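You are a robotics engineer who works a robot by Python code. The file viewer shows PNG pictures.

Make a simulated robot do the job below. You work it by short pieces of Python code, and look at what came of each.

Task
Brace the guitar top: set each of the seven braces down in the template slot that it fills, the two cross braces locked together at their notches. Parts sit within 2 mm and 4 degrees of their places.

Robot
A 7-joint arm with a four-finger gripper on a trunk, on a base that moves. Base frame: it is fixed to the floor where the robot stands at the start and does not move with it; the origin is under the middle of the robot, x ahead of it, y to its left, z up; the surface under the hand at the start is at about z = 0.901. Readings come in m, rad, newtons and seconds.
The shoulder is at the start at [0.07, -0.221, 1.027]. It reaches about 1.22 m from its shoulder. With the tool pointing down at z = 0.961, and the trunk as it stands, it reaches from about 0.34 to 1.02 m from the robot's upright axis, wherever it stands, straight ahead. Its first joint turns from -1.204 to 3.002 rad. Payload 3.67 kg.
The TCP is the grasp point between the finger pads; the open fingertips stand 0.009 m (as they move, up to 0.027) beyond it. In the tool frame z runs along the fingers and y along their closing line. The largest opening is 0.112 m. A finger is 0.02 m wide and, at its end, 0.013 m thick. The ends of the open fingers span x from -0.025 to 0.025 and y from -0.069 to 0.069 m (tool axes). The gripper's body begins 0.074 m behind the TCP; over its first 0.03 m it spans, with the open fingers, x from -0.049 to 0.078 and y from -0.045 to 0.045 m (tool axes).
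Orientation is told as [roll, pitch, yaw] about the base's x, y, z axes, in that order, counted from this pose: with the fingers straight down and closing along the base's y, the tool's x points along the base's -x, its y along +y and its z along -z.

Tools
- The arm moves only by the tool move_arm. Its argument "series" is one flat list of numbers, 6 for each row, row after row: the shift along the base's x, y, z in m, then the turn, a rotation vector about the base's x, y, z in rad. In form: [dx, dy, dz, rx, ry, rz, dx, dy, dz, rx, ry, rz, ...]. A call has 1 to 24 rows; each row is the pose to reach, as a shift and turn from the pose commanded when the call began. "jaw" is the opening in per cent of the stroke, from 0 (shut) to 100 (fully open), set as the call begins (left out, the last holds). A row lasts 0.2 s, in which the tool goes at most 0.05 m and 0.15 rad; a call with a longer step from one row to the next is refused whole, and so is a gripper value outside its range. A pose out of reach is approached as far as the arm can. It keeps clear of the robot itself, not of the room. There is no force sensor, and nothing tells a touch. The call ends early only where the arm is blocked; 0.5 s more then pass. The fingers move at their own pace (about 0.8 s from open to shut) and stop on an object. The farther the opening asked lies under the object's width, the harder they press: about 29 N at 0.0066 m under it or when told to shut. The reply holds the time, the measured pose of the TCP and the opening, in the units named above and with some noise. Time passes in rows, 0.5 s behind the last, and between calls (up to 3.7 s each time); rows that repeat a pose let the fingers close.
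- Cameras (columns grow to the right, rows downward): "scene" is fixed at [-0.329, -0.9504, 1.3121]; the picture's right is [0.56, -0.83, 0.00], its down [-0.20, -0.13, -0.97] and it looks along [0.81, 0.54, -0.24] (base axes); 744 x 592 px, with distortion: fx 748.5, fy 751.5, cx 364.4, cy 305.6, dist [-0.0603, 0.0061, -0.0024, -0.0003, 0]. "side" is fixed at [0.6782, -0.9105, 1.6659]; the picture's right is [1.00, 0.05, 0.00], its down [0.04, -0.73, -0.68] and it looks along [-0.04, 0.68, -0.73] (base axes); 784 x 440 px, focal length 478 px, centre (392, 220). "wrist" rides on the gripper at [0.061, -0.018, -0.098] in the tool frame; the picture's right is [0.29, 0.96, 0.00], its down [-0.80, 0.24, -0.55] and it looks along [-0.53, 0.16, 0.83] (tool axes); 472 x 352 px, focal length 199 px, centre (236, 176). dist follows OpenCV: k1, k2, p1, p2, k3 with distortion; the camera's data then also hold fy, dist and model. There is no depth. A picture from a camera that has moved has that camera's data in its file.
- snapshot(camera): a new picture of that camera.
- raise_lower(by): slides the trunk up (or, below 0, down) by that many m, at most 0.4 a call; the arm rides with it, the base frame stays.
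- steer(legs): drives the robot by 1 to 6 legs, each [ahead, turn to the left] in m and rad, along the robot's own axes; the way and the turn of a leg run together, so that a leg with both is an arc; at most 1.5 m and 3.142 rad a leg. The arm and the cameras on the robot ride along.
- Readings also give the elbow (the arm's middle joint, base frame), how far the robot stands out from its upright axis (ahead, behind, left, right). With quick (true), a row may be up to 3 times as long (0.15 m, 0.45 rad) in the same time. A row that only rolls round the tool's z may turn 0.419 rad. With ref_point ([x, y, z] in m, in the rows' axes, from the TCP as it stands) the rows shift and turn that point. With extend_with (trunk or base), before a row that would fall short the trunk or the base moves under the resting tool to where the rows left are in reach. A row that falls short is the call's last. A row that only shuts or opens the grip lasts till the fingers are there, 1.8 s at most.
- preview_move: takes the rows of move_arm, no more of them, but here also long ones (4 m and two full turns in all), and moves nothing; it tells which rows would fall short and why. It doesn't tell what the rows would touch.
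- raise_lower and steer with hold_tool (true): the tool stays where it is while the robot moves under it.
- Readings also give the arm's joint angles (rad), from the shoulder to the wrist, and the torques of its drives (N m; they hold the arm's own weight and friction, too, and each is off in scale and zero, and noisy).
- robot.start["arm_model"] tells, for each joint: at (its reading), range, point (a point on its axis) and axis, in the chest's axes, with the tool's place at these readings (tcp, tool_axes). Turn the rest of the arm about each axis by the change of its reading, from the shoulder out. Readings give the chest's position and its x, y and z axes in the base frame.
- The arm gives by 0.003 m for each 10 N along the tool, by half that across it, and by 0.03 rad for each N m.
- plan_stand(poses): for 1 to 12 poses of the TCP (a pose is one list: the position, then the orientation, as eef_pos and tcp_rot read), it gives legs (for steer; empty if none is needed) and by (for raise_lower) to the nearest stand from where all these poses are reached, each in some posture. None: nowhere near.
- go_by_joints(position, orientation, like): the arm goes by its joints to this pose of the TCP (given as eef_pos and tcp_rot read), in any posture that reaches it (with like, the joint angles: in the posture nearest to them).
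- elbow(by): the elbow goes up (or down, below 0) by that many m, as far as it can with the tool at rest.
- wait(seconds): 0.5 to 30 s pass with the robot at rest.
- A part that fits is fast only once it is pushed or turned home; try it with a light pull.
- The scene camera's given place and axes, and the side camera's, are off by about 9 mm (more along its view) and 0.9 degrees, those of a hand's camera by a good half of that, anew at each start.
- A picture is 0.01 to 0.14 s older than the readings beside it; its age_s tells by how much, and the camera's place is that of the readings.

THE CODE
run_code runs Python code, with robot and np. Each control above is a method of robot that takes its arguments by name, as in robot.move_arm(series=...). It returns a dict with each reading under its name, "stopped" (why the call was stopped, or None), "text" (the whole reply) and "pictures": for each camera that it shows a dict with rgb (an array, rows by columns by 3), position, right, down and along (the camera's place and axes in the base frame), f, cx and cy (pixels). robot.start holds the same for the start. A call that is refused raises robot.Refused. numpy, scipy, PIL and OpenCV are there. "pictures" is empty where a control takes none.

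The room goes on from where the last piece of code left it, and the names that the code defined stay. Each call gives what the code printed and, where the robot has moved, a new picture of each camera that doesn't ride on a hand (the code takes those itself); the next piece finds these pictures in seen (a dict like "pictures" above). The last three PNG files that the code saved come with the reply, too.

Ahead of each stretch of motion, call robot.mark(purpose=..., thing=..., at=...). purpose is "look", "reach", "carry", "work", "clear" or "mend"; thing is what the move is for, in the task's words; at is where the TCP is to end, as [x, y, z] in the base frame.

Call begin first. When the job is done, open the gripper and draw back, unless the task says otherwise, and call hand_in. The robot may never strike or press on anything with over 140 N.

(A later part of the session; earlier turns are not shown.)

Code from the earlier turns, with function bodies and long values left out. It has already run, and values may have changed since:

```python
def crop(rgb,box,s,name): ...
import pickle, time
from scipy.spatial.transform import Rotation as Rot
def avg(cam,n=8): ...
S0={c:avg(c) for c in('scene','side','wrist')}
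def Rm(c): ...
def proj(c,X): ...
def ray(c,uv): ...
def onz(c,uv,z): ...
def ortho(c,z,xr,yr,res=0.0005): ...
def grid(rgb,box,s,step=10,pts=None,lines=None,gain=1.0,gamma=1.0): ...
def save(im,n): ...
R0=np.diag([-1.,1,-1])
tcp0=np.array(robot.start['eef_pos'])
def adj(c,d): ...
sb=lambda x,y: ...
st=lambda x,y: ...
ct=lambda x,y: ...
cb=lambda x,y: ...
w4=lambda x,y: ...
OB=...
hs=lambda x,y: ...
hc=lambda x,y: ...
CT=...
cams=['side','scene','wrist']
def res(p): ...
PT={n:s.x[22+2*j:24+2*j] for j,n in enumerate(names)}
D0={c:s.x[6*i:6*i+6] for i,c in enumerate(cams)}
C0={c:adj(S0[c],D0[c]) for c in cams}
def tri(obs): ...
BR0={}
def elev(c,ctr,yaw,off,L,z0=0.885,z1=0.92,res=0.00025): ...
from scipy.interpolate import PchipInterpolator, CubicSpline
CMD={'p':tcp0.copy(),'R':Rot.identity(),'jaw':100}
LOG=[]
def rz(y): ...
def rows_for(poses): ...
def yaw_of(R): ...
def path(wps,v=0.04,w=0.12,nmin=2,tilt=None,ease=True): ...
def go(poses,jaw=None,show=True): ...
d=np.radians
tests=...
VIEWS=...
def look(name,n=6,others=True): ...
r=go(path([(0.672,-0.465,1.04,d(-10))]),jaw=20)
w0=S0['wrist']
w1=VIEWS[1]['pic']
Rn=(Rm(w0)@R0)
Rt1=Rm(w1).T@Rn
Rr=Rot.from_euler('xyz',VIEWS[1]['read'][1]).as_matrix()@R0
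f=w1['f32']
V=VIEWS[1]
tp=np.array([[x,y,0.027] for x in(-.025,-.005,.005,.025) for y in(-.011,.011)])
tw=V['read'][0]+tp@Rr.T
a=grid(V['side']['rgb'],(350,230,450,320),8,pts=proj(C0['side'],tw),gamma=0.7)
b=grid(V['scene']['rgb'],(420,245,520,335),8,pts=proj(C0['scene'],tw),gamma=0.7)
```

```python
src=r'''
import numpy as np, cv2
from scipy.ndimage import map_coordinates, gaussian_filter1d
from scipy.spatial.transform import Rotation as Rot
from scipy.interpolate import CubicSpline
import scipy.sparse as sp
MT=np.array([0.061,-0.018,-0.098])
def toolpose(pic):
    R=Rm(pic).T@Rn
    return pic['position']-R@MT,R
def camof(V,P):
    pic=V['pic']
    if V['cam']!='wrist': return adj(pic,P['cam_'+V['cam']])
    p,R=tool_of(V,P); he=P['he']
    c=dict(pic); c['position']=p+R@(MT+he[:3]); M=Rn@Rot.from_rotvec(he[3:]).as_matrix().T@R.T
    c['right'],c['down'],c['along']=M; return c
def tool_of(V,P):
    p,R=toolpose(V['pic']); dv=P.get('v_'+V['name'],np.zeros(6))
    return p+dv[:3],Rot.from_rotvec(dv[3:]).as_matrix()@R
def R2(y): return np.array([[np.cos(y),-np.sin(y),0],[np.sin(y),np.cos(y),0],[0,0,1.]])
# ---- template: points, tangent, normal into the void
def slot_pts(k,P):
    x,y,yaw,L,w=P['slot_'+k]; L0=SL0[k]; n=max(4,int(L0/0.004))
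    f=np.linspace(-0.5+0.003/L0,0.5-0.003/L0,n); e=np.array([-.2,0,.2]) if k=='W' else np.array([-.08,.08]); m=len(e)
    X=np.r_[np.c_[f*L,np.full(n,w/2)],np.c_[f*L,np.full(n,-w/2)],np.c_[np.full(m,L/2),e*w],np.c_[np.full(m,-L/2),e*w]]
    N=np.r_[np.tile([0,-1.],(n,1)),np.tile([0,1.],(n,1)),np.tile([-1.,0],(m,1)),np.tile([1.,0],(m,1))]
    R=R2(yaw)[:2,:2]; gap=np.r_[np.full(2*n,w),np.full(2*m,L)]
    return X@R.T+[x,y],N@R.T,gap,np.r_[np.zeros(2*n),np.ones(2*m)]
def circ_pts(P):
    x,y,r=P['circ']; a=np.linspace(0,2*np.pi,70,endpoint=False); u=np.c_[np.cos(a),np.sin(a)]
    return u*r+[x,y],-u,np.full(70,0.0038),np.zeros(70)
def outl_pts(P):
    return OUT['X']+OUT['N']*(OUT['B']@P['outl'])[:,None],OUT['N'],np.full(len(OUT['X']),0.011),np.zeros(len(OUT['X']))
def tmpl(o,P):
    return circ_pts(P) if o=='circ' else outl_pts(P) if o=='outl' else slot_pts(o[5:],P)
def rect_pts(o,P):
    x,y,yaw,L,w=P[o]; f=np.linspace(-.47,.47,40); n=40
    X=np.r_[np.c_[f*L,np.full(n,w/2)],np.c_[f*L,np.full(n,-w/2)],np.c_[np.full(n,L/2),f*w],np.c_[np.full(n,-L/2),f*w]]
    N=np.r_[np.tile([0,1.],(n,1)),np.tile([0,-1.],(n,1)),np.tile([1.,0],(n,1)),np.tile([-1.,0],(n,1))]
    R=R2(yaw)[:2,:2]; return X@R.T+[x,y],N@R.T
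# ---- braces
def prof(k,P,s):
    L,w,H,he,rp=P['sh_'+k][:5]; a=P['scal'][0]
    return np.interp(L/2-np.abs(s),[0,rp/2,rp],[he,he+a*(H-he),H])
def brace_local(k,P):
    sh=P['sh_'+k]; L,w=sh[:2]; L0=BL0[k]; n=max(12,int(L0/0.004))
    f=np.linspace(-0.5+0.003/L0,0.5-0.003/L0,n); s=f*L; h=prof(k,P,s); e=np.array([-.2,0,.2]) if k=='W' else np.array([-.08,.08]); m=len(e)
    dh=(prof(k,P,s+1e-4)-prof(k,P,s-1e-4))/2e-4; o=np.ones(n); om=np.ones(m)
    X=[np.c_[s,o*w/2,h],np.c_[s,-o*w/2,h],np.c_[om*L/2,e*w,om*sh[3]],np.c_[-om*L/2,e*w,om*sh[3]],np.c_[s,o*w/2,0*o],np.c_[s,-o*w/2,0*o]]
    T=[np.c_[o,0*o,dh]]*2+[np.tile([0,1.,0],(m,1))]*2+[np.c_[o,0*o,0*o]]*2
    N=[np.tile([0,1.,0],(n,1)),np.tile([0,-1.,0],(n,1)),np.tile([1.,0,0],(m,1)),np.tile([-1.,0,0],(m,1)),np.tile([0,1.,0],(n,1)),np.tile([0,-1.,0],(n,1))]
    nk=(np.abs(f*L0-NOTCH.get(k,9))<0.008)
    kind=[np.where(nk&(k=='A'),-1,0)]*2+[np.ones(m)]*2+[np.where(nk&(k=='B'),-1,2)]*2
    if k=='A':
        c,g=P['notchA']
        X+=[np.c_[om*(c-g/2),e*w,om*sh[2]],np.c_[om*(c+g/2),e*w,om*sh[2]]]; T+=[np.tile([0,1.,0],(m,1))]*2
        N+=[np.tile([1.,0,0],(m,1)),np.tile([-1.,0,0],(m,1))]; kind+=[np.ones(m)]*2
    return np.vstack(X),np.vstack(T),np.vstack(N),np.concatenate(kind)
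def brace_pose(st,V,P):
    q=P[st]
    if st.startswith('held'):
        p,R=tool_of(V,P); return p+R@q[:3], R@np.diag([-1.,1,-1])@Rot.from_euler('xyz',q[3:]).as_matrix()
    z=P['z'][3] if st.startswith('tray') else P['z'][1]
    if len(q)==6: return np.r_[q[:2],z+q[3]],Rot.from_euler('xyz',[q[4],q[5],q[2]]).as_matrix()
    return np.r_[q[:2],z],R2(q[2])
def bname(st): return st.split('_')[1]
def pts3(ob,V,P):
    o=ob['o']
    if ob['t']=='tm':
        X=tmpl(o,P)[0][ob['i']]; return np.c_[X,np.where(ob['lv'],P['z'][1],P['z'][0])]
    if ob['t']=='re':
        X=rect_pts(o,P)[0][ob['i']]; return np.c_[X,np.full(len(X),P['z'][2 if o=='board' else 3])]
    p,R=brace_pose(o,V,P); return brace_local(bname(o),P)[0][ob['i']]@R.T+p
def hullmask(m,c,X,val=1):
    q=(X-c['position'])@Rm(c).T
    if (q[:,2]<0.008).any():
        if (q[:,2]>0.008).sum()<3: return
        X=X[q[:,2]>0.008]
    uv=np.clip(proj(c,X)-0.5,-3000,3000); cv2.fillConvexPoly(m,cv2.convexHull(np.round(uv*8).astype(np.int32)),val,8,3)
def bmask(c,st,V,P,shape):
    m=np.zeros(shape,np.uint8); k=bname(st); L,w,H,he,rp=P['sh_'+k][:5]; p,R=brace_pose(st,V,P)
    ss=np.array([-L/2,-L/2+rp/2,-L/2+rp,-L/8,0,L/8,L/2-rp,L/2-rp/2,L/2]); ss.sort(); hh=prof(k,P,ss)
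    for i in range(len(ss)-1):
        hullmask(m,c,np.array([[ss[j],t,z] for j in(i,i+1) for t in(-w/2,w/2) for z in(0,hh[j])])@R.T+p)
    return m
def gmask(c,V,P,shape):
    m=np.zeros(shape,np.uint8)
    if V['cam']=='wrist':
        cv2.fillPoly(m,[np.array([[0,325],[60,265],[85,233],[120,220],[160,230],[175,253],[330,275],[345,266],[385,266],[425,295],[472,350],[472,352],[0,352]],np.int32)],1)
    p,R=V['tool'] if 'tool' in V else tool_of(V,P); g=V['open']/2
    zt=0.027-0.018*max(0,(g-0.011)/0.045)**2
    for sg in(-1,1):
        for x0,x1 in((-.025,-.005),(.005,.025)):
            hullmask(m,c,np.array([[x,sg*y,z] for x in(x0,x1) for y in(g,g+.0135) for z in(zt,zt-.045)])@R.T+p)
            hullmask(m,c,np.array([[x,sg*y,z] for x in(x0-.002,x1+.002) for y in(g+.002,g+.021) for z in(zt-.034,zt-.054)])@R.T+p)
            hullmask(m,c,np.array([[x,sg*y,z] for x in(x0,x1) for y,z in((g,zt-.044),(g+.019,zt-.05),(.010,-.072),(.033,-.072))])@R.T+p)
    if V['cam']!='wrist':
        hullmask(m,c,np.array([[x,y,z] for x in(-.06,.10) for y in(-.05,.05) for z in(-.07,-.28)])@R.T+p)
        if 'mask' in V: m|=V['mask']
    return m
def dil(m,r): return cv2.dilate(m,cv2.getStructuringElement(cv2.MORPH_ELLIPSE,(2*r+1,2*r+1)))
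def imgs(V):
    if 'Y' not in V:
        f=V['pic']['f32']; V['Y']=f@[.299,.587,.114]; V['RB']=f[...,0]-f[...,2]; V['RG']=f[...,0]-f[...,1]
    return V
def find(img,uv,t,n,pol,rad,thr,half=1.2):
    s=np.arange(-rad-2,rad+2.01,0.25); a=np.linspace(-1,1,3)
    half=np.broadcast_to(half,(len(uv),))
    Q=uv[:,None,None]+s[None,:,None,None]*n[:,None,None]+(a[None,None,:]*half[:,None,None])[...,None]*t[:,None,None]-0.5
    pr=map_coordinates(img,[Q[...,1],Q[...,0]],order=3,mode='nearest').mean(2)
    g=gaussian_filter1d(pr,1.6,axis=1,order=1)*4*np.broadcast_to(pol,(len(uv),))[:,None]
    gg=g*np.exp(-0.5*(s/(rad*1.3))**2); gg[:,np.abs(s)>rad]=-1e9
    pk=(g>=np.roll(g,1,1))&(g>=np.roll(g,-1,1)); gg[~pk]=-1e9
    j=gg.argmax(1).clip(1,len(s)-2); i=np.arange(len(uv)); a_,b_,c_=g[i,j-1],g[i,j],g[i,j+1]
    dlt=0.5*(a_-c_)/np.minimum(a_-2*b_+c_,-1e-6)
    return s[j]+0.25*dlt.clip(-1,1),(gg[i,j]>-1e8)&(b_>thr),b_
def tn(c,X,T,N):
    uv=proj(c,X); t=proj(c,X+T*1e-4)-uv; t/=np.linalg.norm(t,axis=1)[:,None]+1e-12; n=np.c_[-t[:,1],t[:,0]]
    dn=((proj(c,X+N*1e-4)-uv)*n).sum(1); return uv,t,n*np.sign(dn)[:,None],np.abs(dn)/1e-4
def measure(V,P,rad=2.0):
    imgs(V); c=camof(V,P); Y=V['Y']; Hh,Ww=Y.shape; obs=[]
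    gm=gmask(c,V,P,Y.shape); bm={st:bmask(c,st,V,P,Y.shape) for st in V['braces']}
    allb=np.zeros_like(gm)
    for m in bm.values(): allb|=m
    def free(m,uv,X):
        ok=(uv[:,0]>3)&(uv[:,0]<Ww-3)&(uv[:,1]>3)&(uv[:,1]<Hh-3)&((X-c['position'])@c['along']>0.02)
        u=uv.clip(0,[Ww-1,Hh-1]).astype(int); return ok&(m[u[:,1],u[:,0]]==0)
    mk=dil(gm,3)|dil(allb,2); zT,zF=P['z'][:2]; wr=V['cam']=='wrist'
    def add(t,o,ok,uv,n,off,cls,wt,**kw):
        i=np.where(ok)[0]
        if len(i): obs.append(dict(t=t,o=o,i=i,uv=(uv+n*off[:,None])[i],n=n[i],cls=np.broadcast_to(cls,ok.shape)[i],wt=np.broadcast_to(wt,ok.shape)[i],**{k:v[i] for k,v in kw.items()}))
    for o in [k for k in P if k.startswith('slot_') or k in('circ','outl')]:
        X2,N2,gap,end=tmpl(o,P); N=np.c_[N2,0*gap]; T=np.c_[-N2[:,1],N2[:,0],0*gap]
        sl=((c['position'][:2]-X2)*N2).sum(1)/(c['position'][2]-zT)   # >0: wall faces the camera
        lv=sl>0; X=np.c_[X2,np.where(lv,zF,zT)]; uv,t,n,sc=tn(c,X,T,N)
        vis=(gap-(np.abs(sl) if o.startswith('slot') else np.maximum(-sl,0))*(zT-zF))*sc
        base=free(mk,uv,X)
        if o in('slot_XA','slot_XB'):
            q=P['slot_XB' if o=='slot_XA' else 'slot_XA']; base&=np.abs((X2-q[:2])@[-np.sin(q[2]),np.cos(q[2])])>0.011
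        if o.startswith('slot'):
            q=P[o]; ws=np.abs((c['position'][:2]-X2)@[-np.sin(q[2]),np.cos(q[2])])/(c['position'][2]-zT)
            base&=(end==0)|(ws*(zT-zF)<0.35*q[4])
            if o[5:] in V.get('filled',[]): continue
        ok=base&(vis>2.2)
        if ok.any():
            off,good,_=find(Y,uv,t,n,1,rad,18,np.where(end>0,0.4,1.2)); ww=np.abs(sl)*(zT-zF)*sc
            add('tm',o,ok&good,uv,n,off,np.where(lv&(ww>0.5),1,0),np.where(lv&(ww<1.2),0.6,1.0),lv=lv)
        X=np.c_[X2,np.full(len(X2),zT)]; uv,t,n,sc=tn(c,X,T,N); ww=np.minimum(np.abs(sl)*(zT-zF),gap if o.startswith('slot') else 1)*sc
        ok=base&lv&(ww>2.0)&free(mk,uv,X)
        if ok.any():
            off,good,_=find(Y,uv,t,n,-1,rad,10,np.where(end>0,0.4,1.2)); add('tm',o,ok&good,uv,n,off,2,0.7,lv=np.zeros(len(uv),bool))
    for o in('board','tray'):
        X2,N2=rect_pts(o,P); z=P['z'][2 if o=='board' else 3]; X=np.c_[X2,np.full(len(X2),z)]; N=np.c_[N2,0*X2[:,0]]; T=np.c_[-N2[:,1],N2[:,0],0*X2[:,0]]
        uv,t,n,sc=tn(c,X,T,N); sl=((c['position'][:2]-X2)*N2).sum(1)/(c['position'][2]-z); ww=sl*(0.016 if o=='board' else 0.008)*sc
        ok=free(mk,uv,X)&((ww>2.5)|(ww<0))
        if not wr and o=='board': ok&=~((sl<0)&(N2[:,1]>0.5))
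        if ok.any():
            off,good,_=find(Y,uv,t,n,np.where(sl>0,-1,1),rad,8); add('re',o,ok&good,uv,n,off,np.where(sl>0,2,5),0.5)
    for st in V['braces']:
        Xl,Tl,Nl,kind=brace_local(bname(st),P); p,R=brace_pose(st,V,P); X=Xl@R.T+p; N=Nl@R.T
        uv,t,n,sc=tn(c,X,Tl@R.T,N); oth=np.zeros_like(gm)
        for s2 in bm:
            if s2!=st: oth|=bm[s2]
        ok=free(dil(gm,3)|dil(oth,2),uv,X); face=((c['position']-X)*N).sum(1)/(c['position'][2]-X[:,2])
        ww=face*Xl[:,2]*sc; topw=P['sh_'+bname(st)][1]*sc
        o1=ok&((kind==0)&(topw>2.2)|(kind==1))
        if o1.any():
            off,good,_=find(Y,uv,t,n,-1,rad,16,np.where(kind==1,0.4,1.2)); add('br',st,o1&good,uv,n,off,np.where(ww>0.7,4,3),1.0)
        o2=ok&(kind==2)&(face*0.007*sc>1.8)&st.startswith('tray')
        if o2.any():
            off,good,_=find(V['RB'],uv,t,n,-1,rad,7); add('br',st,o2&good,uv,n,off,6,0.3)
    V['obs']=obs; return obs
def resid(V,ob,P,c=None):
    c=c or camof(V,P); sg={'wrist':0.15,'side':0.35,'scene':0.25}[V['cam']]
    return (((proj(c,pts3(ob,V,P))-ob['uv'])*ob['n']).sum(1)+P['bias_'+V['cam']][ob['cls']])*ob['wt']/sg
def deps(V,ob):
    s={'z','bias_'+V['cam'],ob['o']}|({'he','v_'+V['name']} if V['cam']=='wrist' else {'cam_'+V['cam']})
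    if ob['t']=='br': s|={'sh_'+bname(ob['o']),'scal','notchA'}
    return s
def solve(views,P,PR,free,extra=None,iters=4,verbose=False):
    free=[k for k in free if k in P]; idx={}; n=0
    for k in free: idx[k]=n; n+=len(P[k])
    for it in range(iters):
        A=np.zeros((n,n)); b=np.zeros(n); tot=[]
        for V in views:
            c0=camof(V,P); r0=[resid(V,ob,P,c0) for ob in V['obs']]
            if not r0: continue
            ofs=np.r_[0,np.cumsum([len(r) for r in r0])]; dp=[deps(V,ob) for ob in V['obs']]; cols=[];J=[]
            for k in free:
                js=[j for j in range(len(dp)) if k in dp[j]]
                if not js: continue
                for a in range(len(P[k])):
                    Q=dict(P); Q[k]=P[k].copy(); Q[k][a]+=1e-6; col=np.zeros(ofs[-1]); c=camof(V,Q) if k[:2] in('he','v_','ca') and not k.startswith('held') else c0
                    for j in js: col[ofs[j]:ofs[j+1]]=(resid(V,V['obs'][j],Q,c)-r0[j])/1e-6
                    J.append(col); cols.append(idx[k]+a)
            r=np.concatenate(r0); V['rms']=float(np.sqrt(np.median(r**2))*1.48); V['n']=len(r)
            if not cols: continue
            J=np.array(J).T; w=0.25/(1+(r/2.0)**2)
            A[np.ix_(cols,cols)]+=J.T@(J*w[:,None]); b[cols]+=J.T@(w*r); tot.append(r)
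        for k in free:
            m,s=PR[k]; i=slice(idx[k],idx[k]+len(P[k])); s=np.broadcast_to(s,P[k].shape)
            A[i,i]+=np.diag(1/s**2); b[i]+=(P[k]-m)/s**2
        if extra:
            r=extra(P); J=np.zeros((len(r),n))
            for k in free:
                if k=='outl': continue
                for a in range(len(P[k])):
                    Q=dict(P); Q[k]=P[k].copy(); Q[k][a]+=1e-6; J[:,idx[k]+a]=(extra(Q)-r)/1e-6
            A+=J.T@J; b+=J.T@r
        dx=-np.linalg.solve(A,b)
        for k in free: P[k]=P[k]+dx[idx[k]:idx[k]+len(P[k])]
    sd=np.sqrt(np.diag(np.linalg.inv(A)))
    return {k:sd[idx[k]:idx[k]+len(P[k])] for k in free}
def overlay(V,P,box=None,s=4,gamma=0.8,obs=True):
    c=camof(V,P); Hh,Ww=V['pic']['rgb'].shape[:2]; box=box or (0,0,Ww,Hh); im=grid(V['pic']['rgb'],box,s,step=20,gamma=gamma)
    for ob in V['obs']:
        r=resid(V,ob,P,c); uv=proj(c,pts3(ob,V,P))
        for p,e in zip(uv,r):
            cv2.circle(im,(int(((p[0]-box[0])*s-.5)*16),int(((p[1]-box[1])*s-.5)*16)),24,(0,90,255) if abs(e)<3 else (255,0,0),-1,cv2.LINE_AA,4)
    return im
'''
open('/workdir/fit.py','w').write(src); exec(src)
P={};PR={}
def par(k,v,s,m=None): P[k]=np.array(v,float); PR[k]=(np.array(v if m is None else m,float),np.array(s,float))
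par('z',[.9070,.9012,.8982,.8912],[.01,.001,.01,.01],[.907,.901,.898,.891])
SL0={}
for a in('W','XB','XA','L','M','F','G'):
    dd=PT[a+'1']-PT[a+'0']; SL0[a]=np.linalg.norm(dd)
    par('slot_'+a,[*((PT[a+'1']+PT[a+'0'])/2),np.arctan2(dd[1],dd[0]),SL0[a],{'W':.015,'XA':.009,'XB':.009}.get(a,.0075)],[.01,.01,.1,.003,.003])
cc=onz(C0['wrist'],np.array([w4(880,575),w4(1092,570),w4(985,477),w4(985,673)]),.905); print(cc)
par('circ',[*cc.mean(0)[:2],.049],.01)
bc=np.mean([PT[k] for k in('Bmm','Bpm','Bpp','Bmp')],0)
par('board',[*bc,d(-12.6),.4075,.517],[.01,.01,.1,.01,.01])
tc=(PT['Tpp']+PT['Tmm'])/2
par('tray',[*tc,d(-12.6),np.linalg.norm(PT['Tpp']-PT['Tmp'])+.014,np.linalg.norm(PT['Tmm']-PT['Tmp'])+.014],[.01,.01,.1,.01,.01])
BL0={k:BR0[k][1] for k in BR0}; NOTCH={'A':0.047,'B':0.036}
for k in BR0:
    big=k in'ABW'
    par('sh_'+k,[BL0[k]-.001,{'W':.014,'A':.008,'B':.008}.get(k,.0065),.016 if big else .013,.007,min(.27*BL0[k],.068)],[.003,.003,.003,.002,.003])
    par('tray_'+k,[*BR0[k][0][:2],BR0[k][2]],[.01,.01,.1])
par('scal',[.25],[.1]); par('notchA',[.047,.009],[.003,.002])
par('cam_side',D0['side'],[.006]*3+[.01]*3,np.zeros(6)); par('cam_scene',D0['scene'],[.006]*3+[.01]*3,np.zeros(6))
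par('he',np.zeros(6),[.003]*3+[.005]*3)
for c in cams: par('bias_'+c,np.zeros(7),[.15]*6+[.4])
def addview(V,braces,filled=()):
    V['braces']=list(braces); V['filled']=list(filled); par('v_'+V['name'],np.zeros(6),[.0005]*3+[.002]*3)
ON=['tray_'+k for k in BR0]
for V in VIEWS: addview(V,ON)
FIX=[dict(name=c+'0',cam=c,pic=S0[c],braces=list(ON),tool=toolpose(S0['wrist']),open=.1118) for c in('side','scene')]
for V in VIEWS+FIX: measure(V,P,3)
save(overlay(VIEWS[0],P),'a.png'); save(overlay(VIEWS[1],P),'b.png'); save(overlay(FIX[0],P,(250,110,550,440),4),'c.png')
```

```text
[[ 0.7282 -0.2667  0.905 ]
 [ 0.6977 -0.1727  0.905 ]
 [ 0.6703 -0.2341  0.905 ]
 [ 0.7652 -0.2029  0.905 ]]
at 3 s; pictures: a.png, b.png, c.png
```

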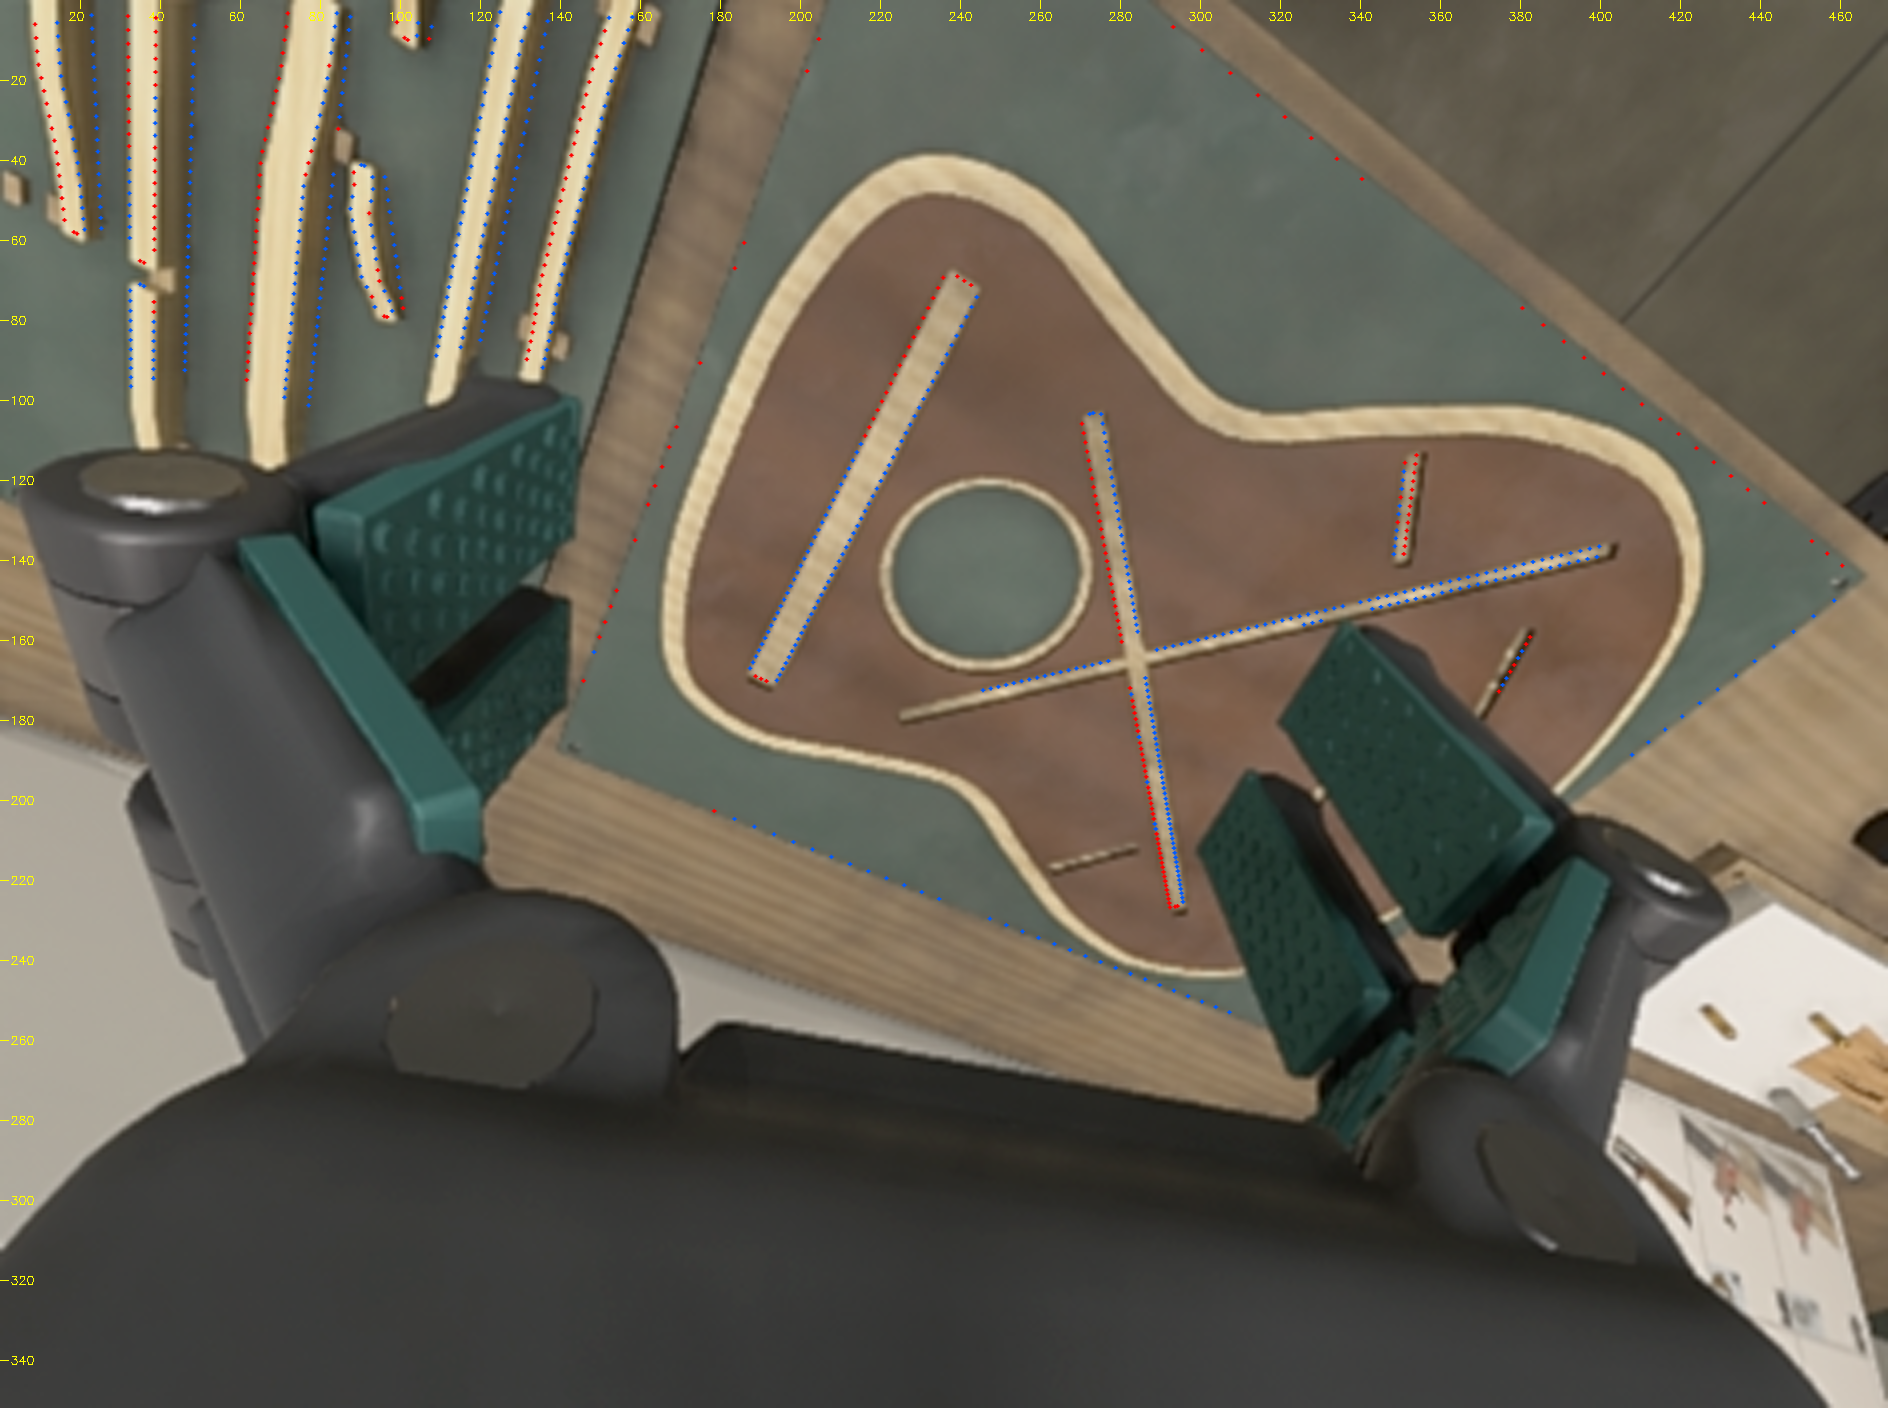

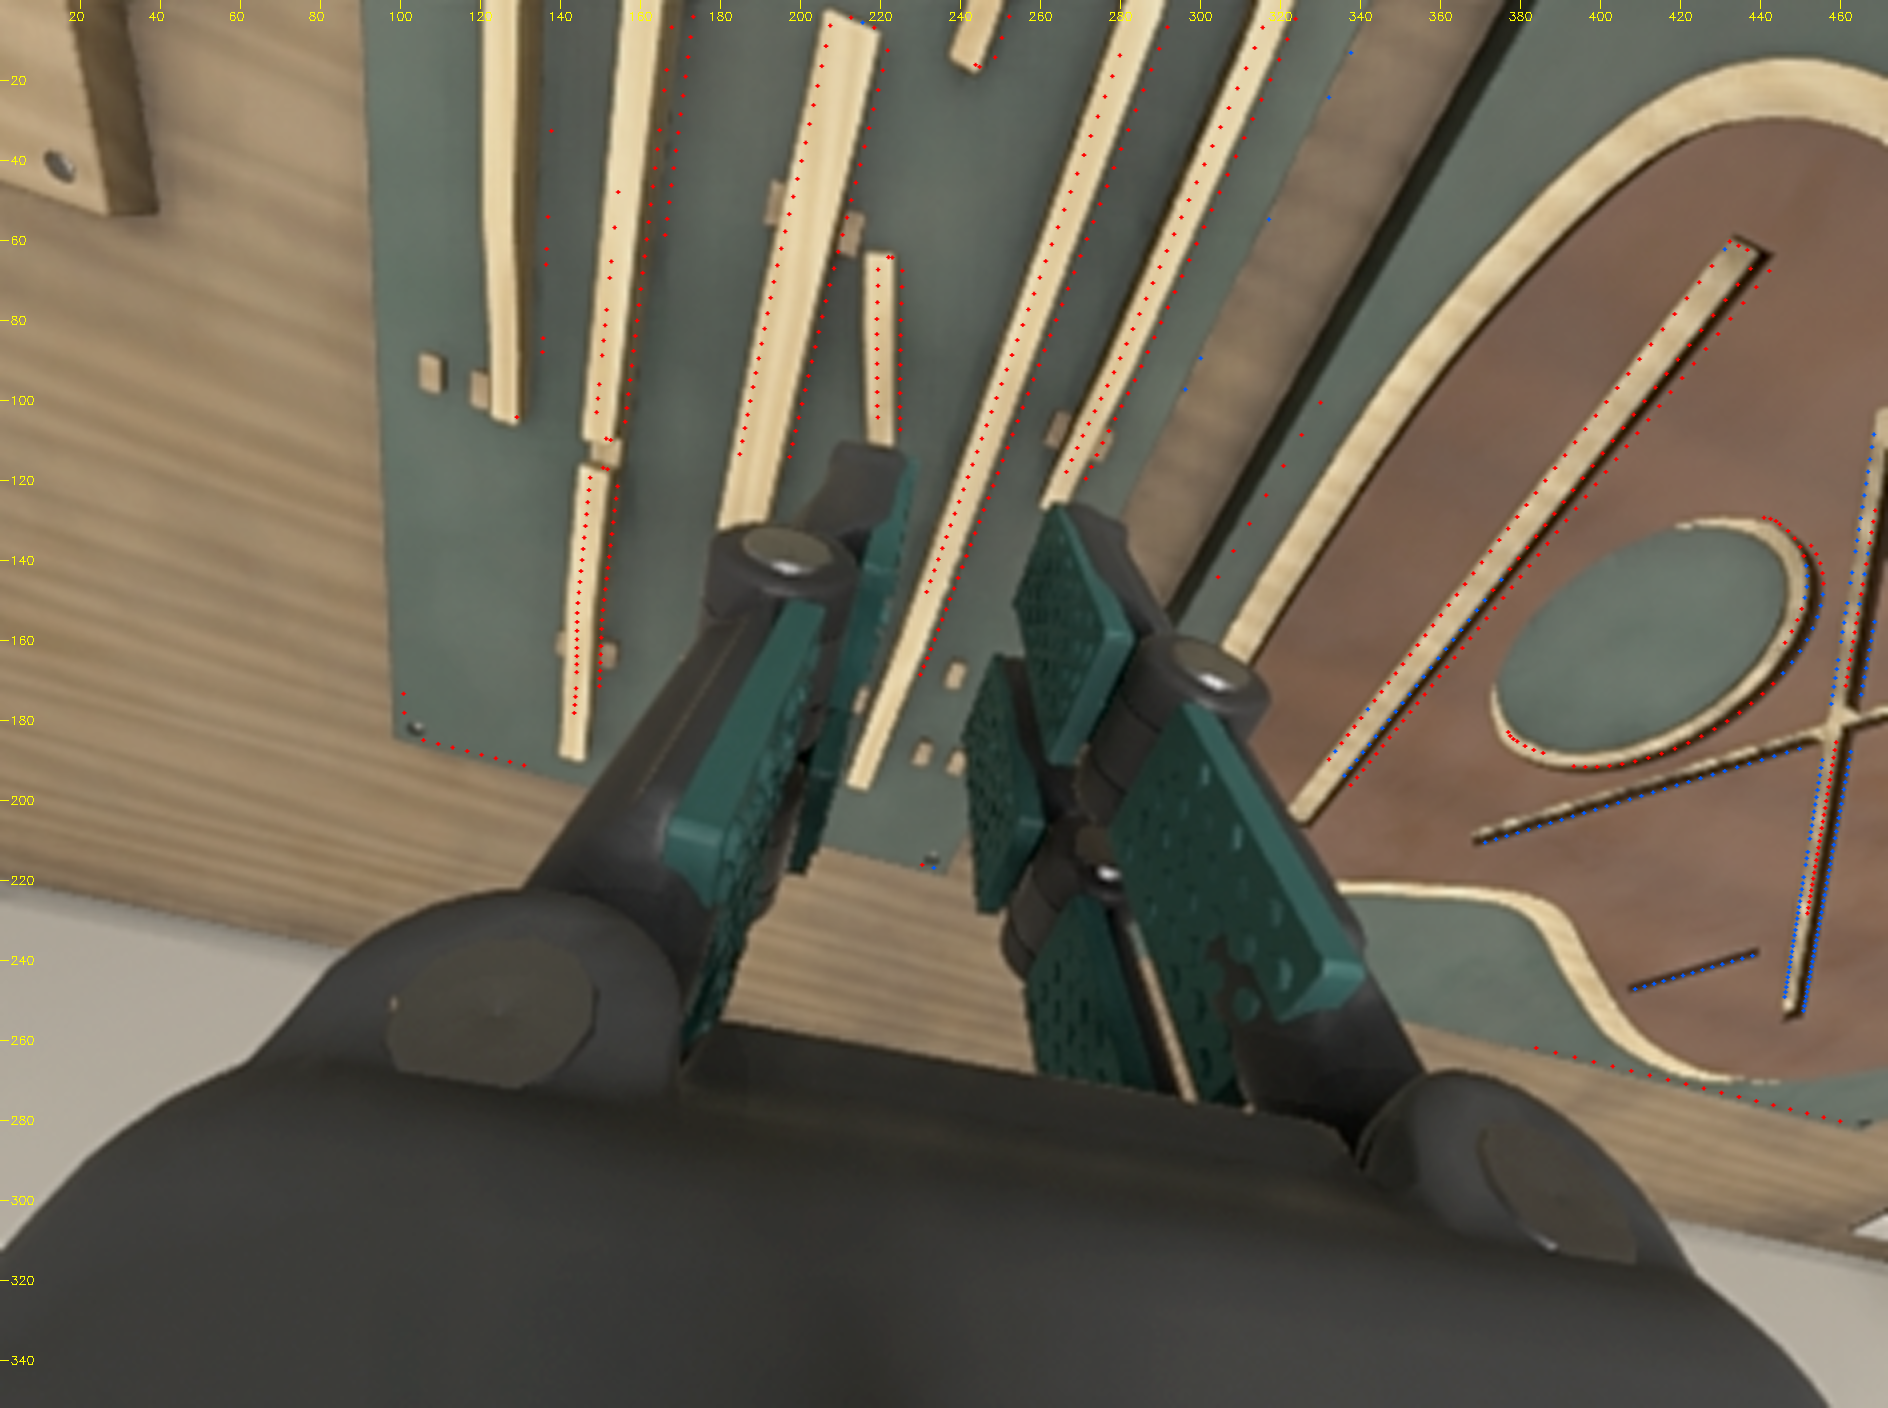

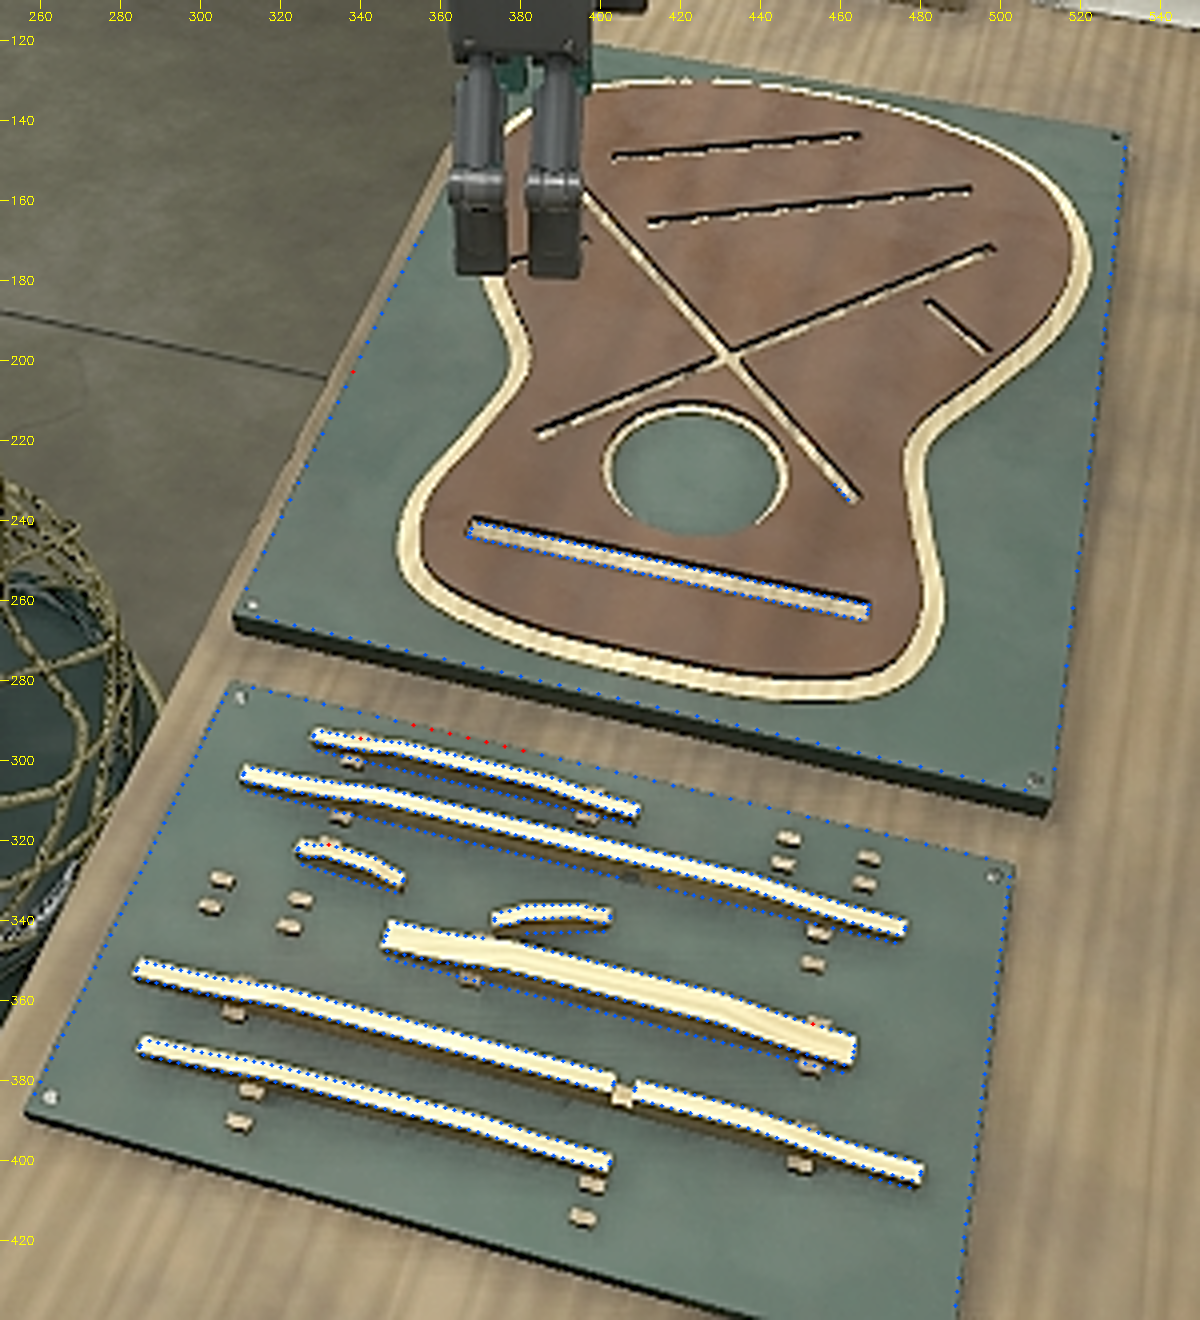

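```python
# outline from the scene+side+wrist top views
def brown(c):
    im=ortho({**c,'cx':c['cx']-.5,'cy':c['cy']-.5},P['z'][0],(0.5,1.0),(-0.42,0.2),0.001).astype(float)
    return im
o1=brown(camof(FIX[0],P)); o2=brown(camof(VIEWS[0],P))
def seg(im):
    m=((im[...,0]>im[...,1]*1.17)&(im[...,0]<160)&(im[...,1]<115)&(im[...,0]>70)&(im[...,1]<im[...,2]*1.45)).astype(np.uint8); return m
m=seg(o1); m2=seg(o2); m2[:,260:]=0; m2[300:]=0; m|=m2
m=cv2.morphologyEx(m,cv2.MORPH_OPEN,np.ones((5,5),np.uint8)); m=cv2.morphologyEx(m,cv2.MORPH_CLOSE,np.ones((3,3),np.uint8))
n,lab,stt,_=cv2.connectedComponentsWithStats(m); 
m=np.isin(lab,[i for i in range(1,n) if stt[i,4]>3000]).astype(np.uint8)
m=cv2.morphologyEx(np.pad(m,30),cv2.MORPH_CLOSE,cv2.getStructuringElement(cv2.MORPH_ELLIPSE,(25,25)))[30:-30,30:-30]
cn=max(cv2.findContours(m.copy(),cv2.RETR_EXTERNAL,cv2.CHAIN_APPROX_NONE)[0],key=len)[:,0].astype(float)
cn=gaussian_filter1d(cn,8,axis=0,mode='wrap')
XY=np.c_[0.5+cn[:,0]*.001,0.2-cn[:,1]*.001]
def setoutline(XY,n=360,nk=72):
    s=np.r_[0,np.cumsum(np.linalg.norm(np.diff(np.r_[XY,XY[:1]],axis=0),axis=1))]
    cs=CubicSpline(s,np.r_[XY,XY[:1]],bc_type='periodic'); ss=np.linspace(0,s[-1],n,endpoint=False); X=cs(ss); T=gaussian_filter1d(cs(ss,1),1,axis=0,mode='wrap'); T/=np.linalg.norm(T,axis=1)[:,None]
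    N=np.c_[T[:,1],-T[:,0]]; N*=np.sign(((X-X.mean(0))*N).sum())
    I=np.eye(nk); B=CubicSpline(np.linspace(0,s[-1],nk+1),np.r_[I,I[:1]],bc_type='periodic')(ss)
    return dict(X=X,N=N,B=B)
OUT=setoutline(XY); par('outl',np.zeros(72),.002)
im=o1.astype(np.uint8).copy(); cv2.polylines(im,[cn.astype(np.int32)],True,(0,255,255),1); save(im,'a.png')
def extra(P):
    r=[]
    cs={'side':camof(FIX[0],P),'scene':camof(FIX[1],P),'wrist':camof(VIEWS[0],P)}
    for k in('L','M','G','F','XA','XB'):
        x,y,yaw,L,w=P['slot_'+k]
        for e,sg in(('0',-1),('1',1)):
            X=np.array([x+sg*L/2*np.cos(yaw),y+sg*L/2*np.sin(yaw),P['z'][0]])
            for c,uv in OB[k+e][1].items(): r+=list((proj(cs[c],X)-uv)/1.0)
    p,R=tool_of(VIEWS[0],P)
    for c,X,uv in CT: r+=list((proj(cs[c],p+R@(np.array(X)-[np.sign(X[0])*(0.0005 if abs(X[0])>.01 else -.0005),0,0.0005]))-uv)/1.0)
    return np.array(r)
def report(sd,keys=None):
    for k in keys or sd:
        if k=='outl': continue
        print(k,P[k],'+-',np.round(sd[k]*1000,2) if k in sd else '')
t0=time.time()
ALL=lambda:VIEWS+FIX
for rad in(4,3,2,1.5):
    for V in ALL(): measure(V,P,rad)
    sd=solve(ALL(),P,PR,list(P),extra,iters=3)
    print([(V['name'],V['n'],round(V['rms'],2)) for V in ALL()],time.time()-t0)
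report(sd)
save(overlay(VIEWS[0],P),'b.png'); save(overlay(VIEWS[1],P),'c.png')
```

```text
[('start', 1194, 0.47), ('W_way', 1008, 0.59), ('side0', 1436, 0.22), ('scene0', 1498, 0.31)] 5.394366502761841
[('start', 1255, 0.46), ('W_way', 1051, 0.56), ('side0', 1480, 0.19), ('scene0', 1526, 0.29)] 10.811869621276855
[('start', 1252, 0.46), ('W_way', 1048, 0.55), ('side0', 1470, 0.18), ('scene0', 1519, 0.29)] 15.277549028396606
[('start', 1252, 0.46), ('W_way', 1049, 0.55), ('side0', 1458, 0.18), ('scene0', 1545, 0.29)] 20.470534086227417
z [0.9082 0.9031 0.8996 0.8918] +- [0.53 0.54 0.57 0.55]
slot_W [ 0.7009 -0.2889 -0.2217  0.2084  0.0142] +- [0.36 0.3  1.56 0.52 0.17]
slot_XB [ 0.7628 -0.1172  0.5644  0.3121  0.0088] +- [0.47 0.44 1.42 0.9  0.17]
slot_XA [ 0.7103 -0.0947 -1.0057  0.3419  0.0089] +- [0.56 0.83 1.58 1.53 0.25]
slot_L [ 0.7871 -0.0006  0.2117  0.2032  0.0077] +- [ 1.53  1.4  11.38  2.2   2.28]
slot_M [0.7432 0.0542 0.1961 0.1597 0.0088] +- [ 1.31  1.3  10.15  2.01  2.04]
slot_F [ 0.6301 -0.0513  0.4827  0.053   0.0079] +- [0.45 0.48 7.78 0.68 0.28]
slot_G [ 0.8665 -0.1034 -0.9247  0.0533  0.0075] +- [ 1.06  1.11 23.19  1.58  2.12]
circ [ 0.7166 -0.2192  0.0493] +- [0.31 0.37 0.14]
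board [ 0.7398 -0.1156 -0.2211  0.4094  0.5172] +- [0.38 0.51 1.55 0.67 0.92]
tray [ 0.6509 -0.5107 -0.2211  0.3856  0.227 ] +- [0.53 0.44 1.88 0.74 0.49]
sh_M [0.1597 0.0071 0.0146 0.0081 0.044 ] +- [1.06 0.15 0.25 0.32 1.2 ]
tray_M [ 0.6125 -0.4109 -0.2212] +- [0.59 0.36 1.58]
sh_B [0.3113 0.0081 0.0167 0.0081 0.0697] +- [1.09 0.14 0.24 0.33 1.87]
tray_B [ 0.6568 -0.4495 -0.2141] +- [0.67 0.37 1.44]
sh_s1 [0.0522 0.007  0.0137 0.0084 0.0147] +- [0.71 0.24 0.44 0.39 1.31]
tray_s1 [ 0.5609 -0.4616 -0.2996] +- [ 0.56  0.45 12.24]
sh_s2 [0.0522 0.0071 0.0139 0.0084 0.0152] +- [0.39 0.18 0.3  0.34 0.73]
tray_s2 [ 0.6531 -0.4844  0.0822] +- [0.48 0.38 4.33]
sh_W [0.2078 0.013  0.0168 0.0081 0.0573] +- [0.67 0.14 0.22 0.26 0.96]
tray_W [ 0.6822 -0.5183 -0.2191] +- [0.56 0.4  1.56]
sh_A [0.3408 0.0079 0.0168 0.0082 0.0698] +- [1.04 0.14 0.21 0.27 1.46]
tray_A [ 0.641  -0.5542 -0.2213] +- [0.7  0.45 1.38]
sh_L [0.2033 0.0069 0.0148 0.0082 0.0557] +- [0.73 0.14 0.22 0.25 0.97]
tray_L [ 0.5829 -0.5724 -0.2067] +- [0.63 0.49 1.78]
scal [0.2982] +- [18.66]
notchA [0.0471 0.0088] +- [0.51 0.35]
cam_side [-0.0028  0.0057 -0.0035 -0.0001 -0.0054 -0.0068] +- [1.72 1.33 1.75 1.83 1.58 1.39]
cam_scene [-0.0015  0.0004  0.0029 -0.0085  0.0026  0.0007] +- [1.78 1.67 0.92 0.51 0.52 1.39]
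he [-0.0001  0.0006 -0.0001  0.002   0.0038  0.0028] +- [0.31 0.3  0.37 1.44 1.54 1.67]
bias_side [ 0.0628  0.0707  0.0059  0.0204  0.0113  0.0812 -0.2477] +- [ 81.11  86.38 128.02  85.96  87.79 113.8  182.02]
bias_scene [-0.0027  0.0575  0.1191  0.1912 -0.0092 -0.1069 -0.5641] +- [ 76.84  82.78  87.39  92.45  93.34 114.02 148.36]
bias_wrist [-0.0002 -0.0501  0.2564  0.0814  0.1529 -0.0279 -0.4256] +- [ 47.23  76.32  74.86  67.25  66.63 108.54 117.53]
v_start [ 0.0009 -0.0006  0.0001 -0.0006  0.0003 -0.0009] +- [0.32 0.33 0.36 1.36 1.45 1.33]
v_W_way [ 0.0002  0.002  -0.0006  0.0004  0.0001  0.0014] +- [0.38 0.34 0.35 1.37 1.43 1.32]
at 3 s; pictures: a.png, b.png, c.png
```

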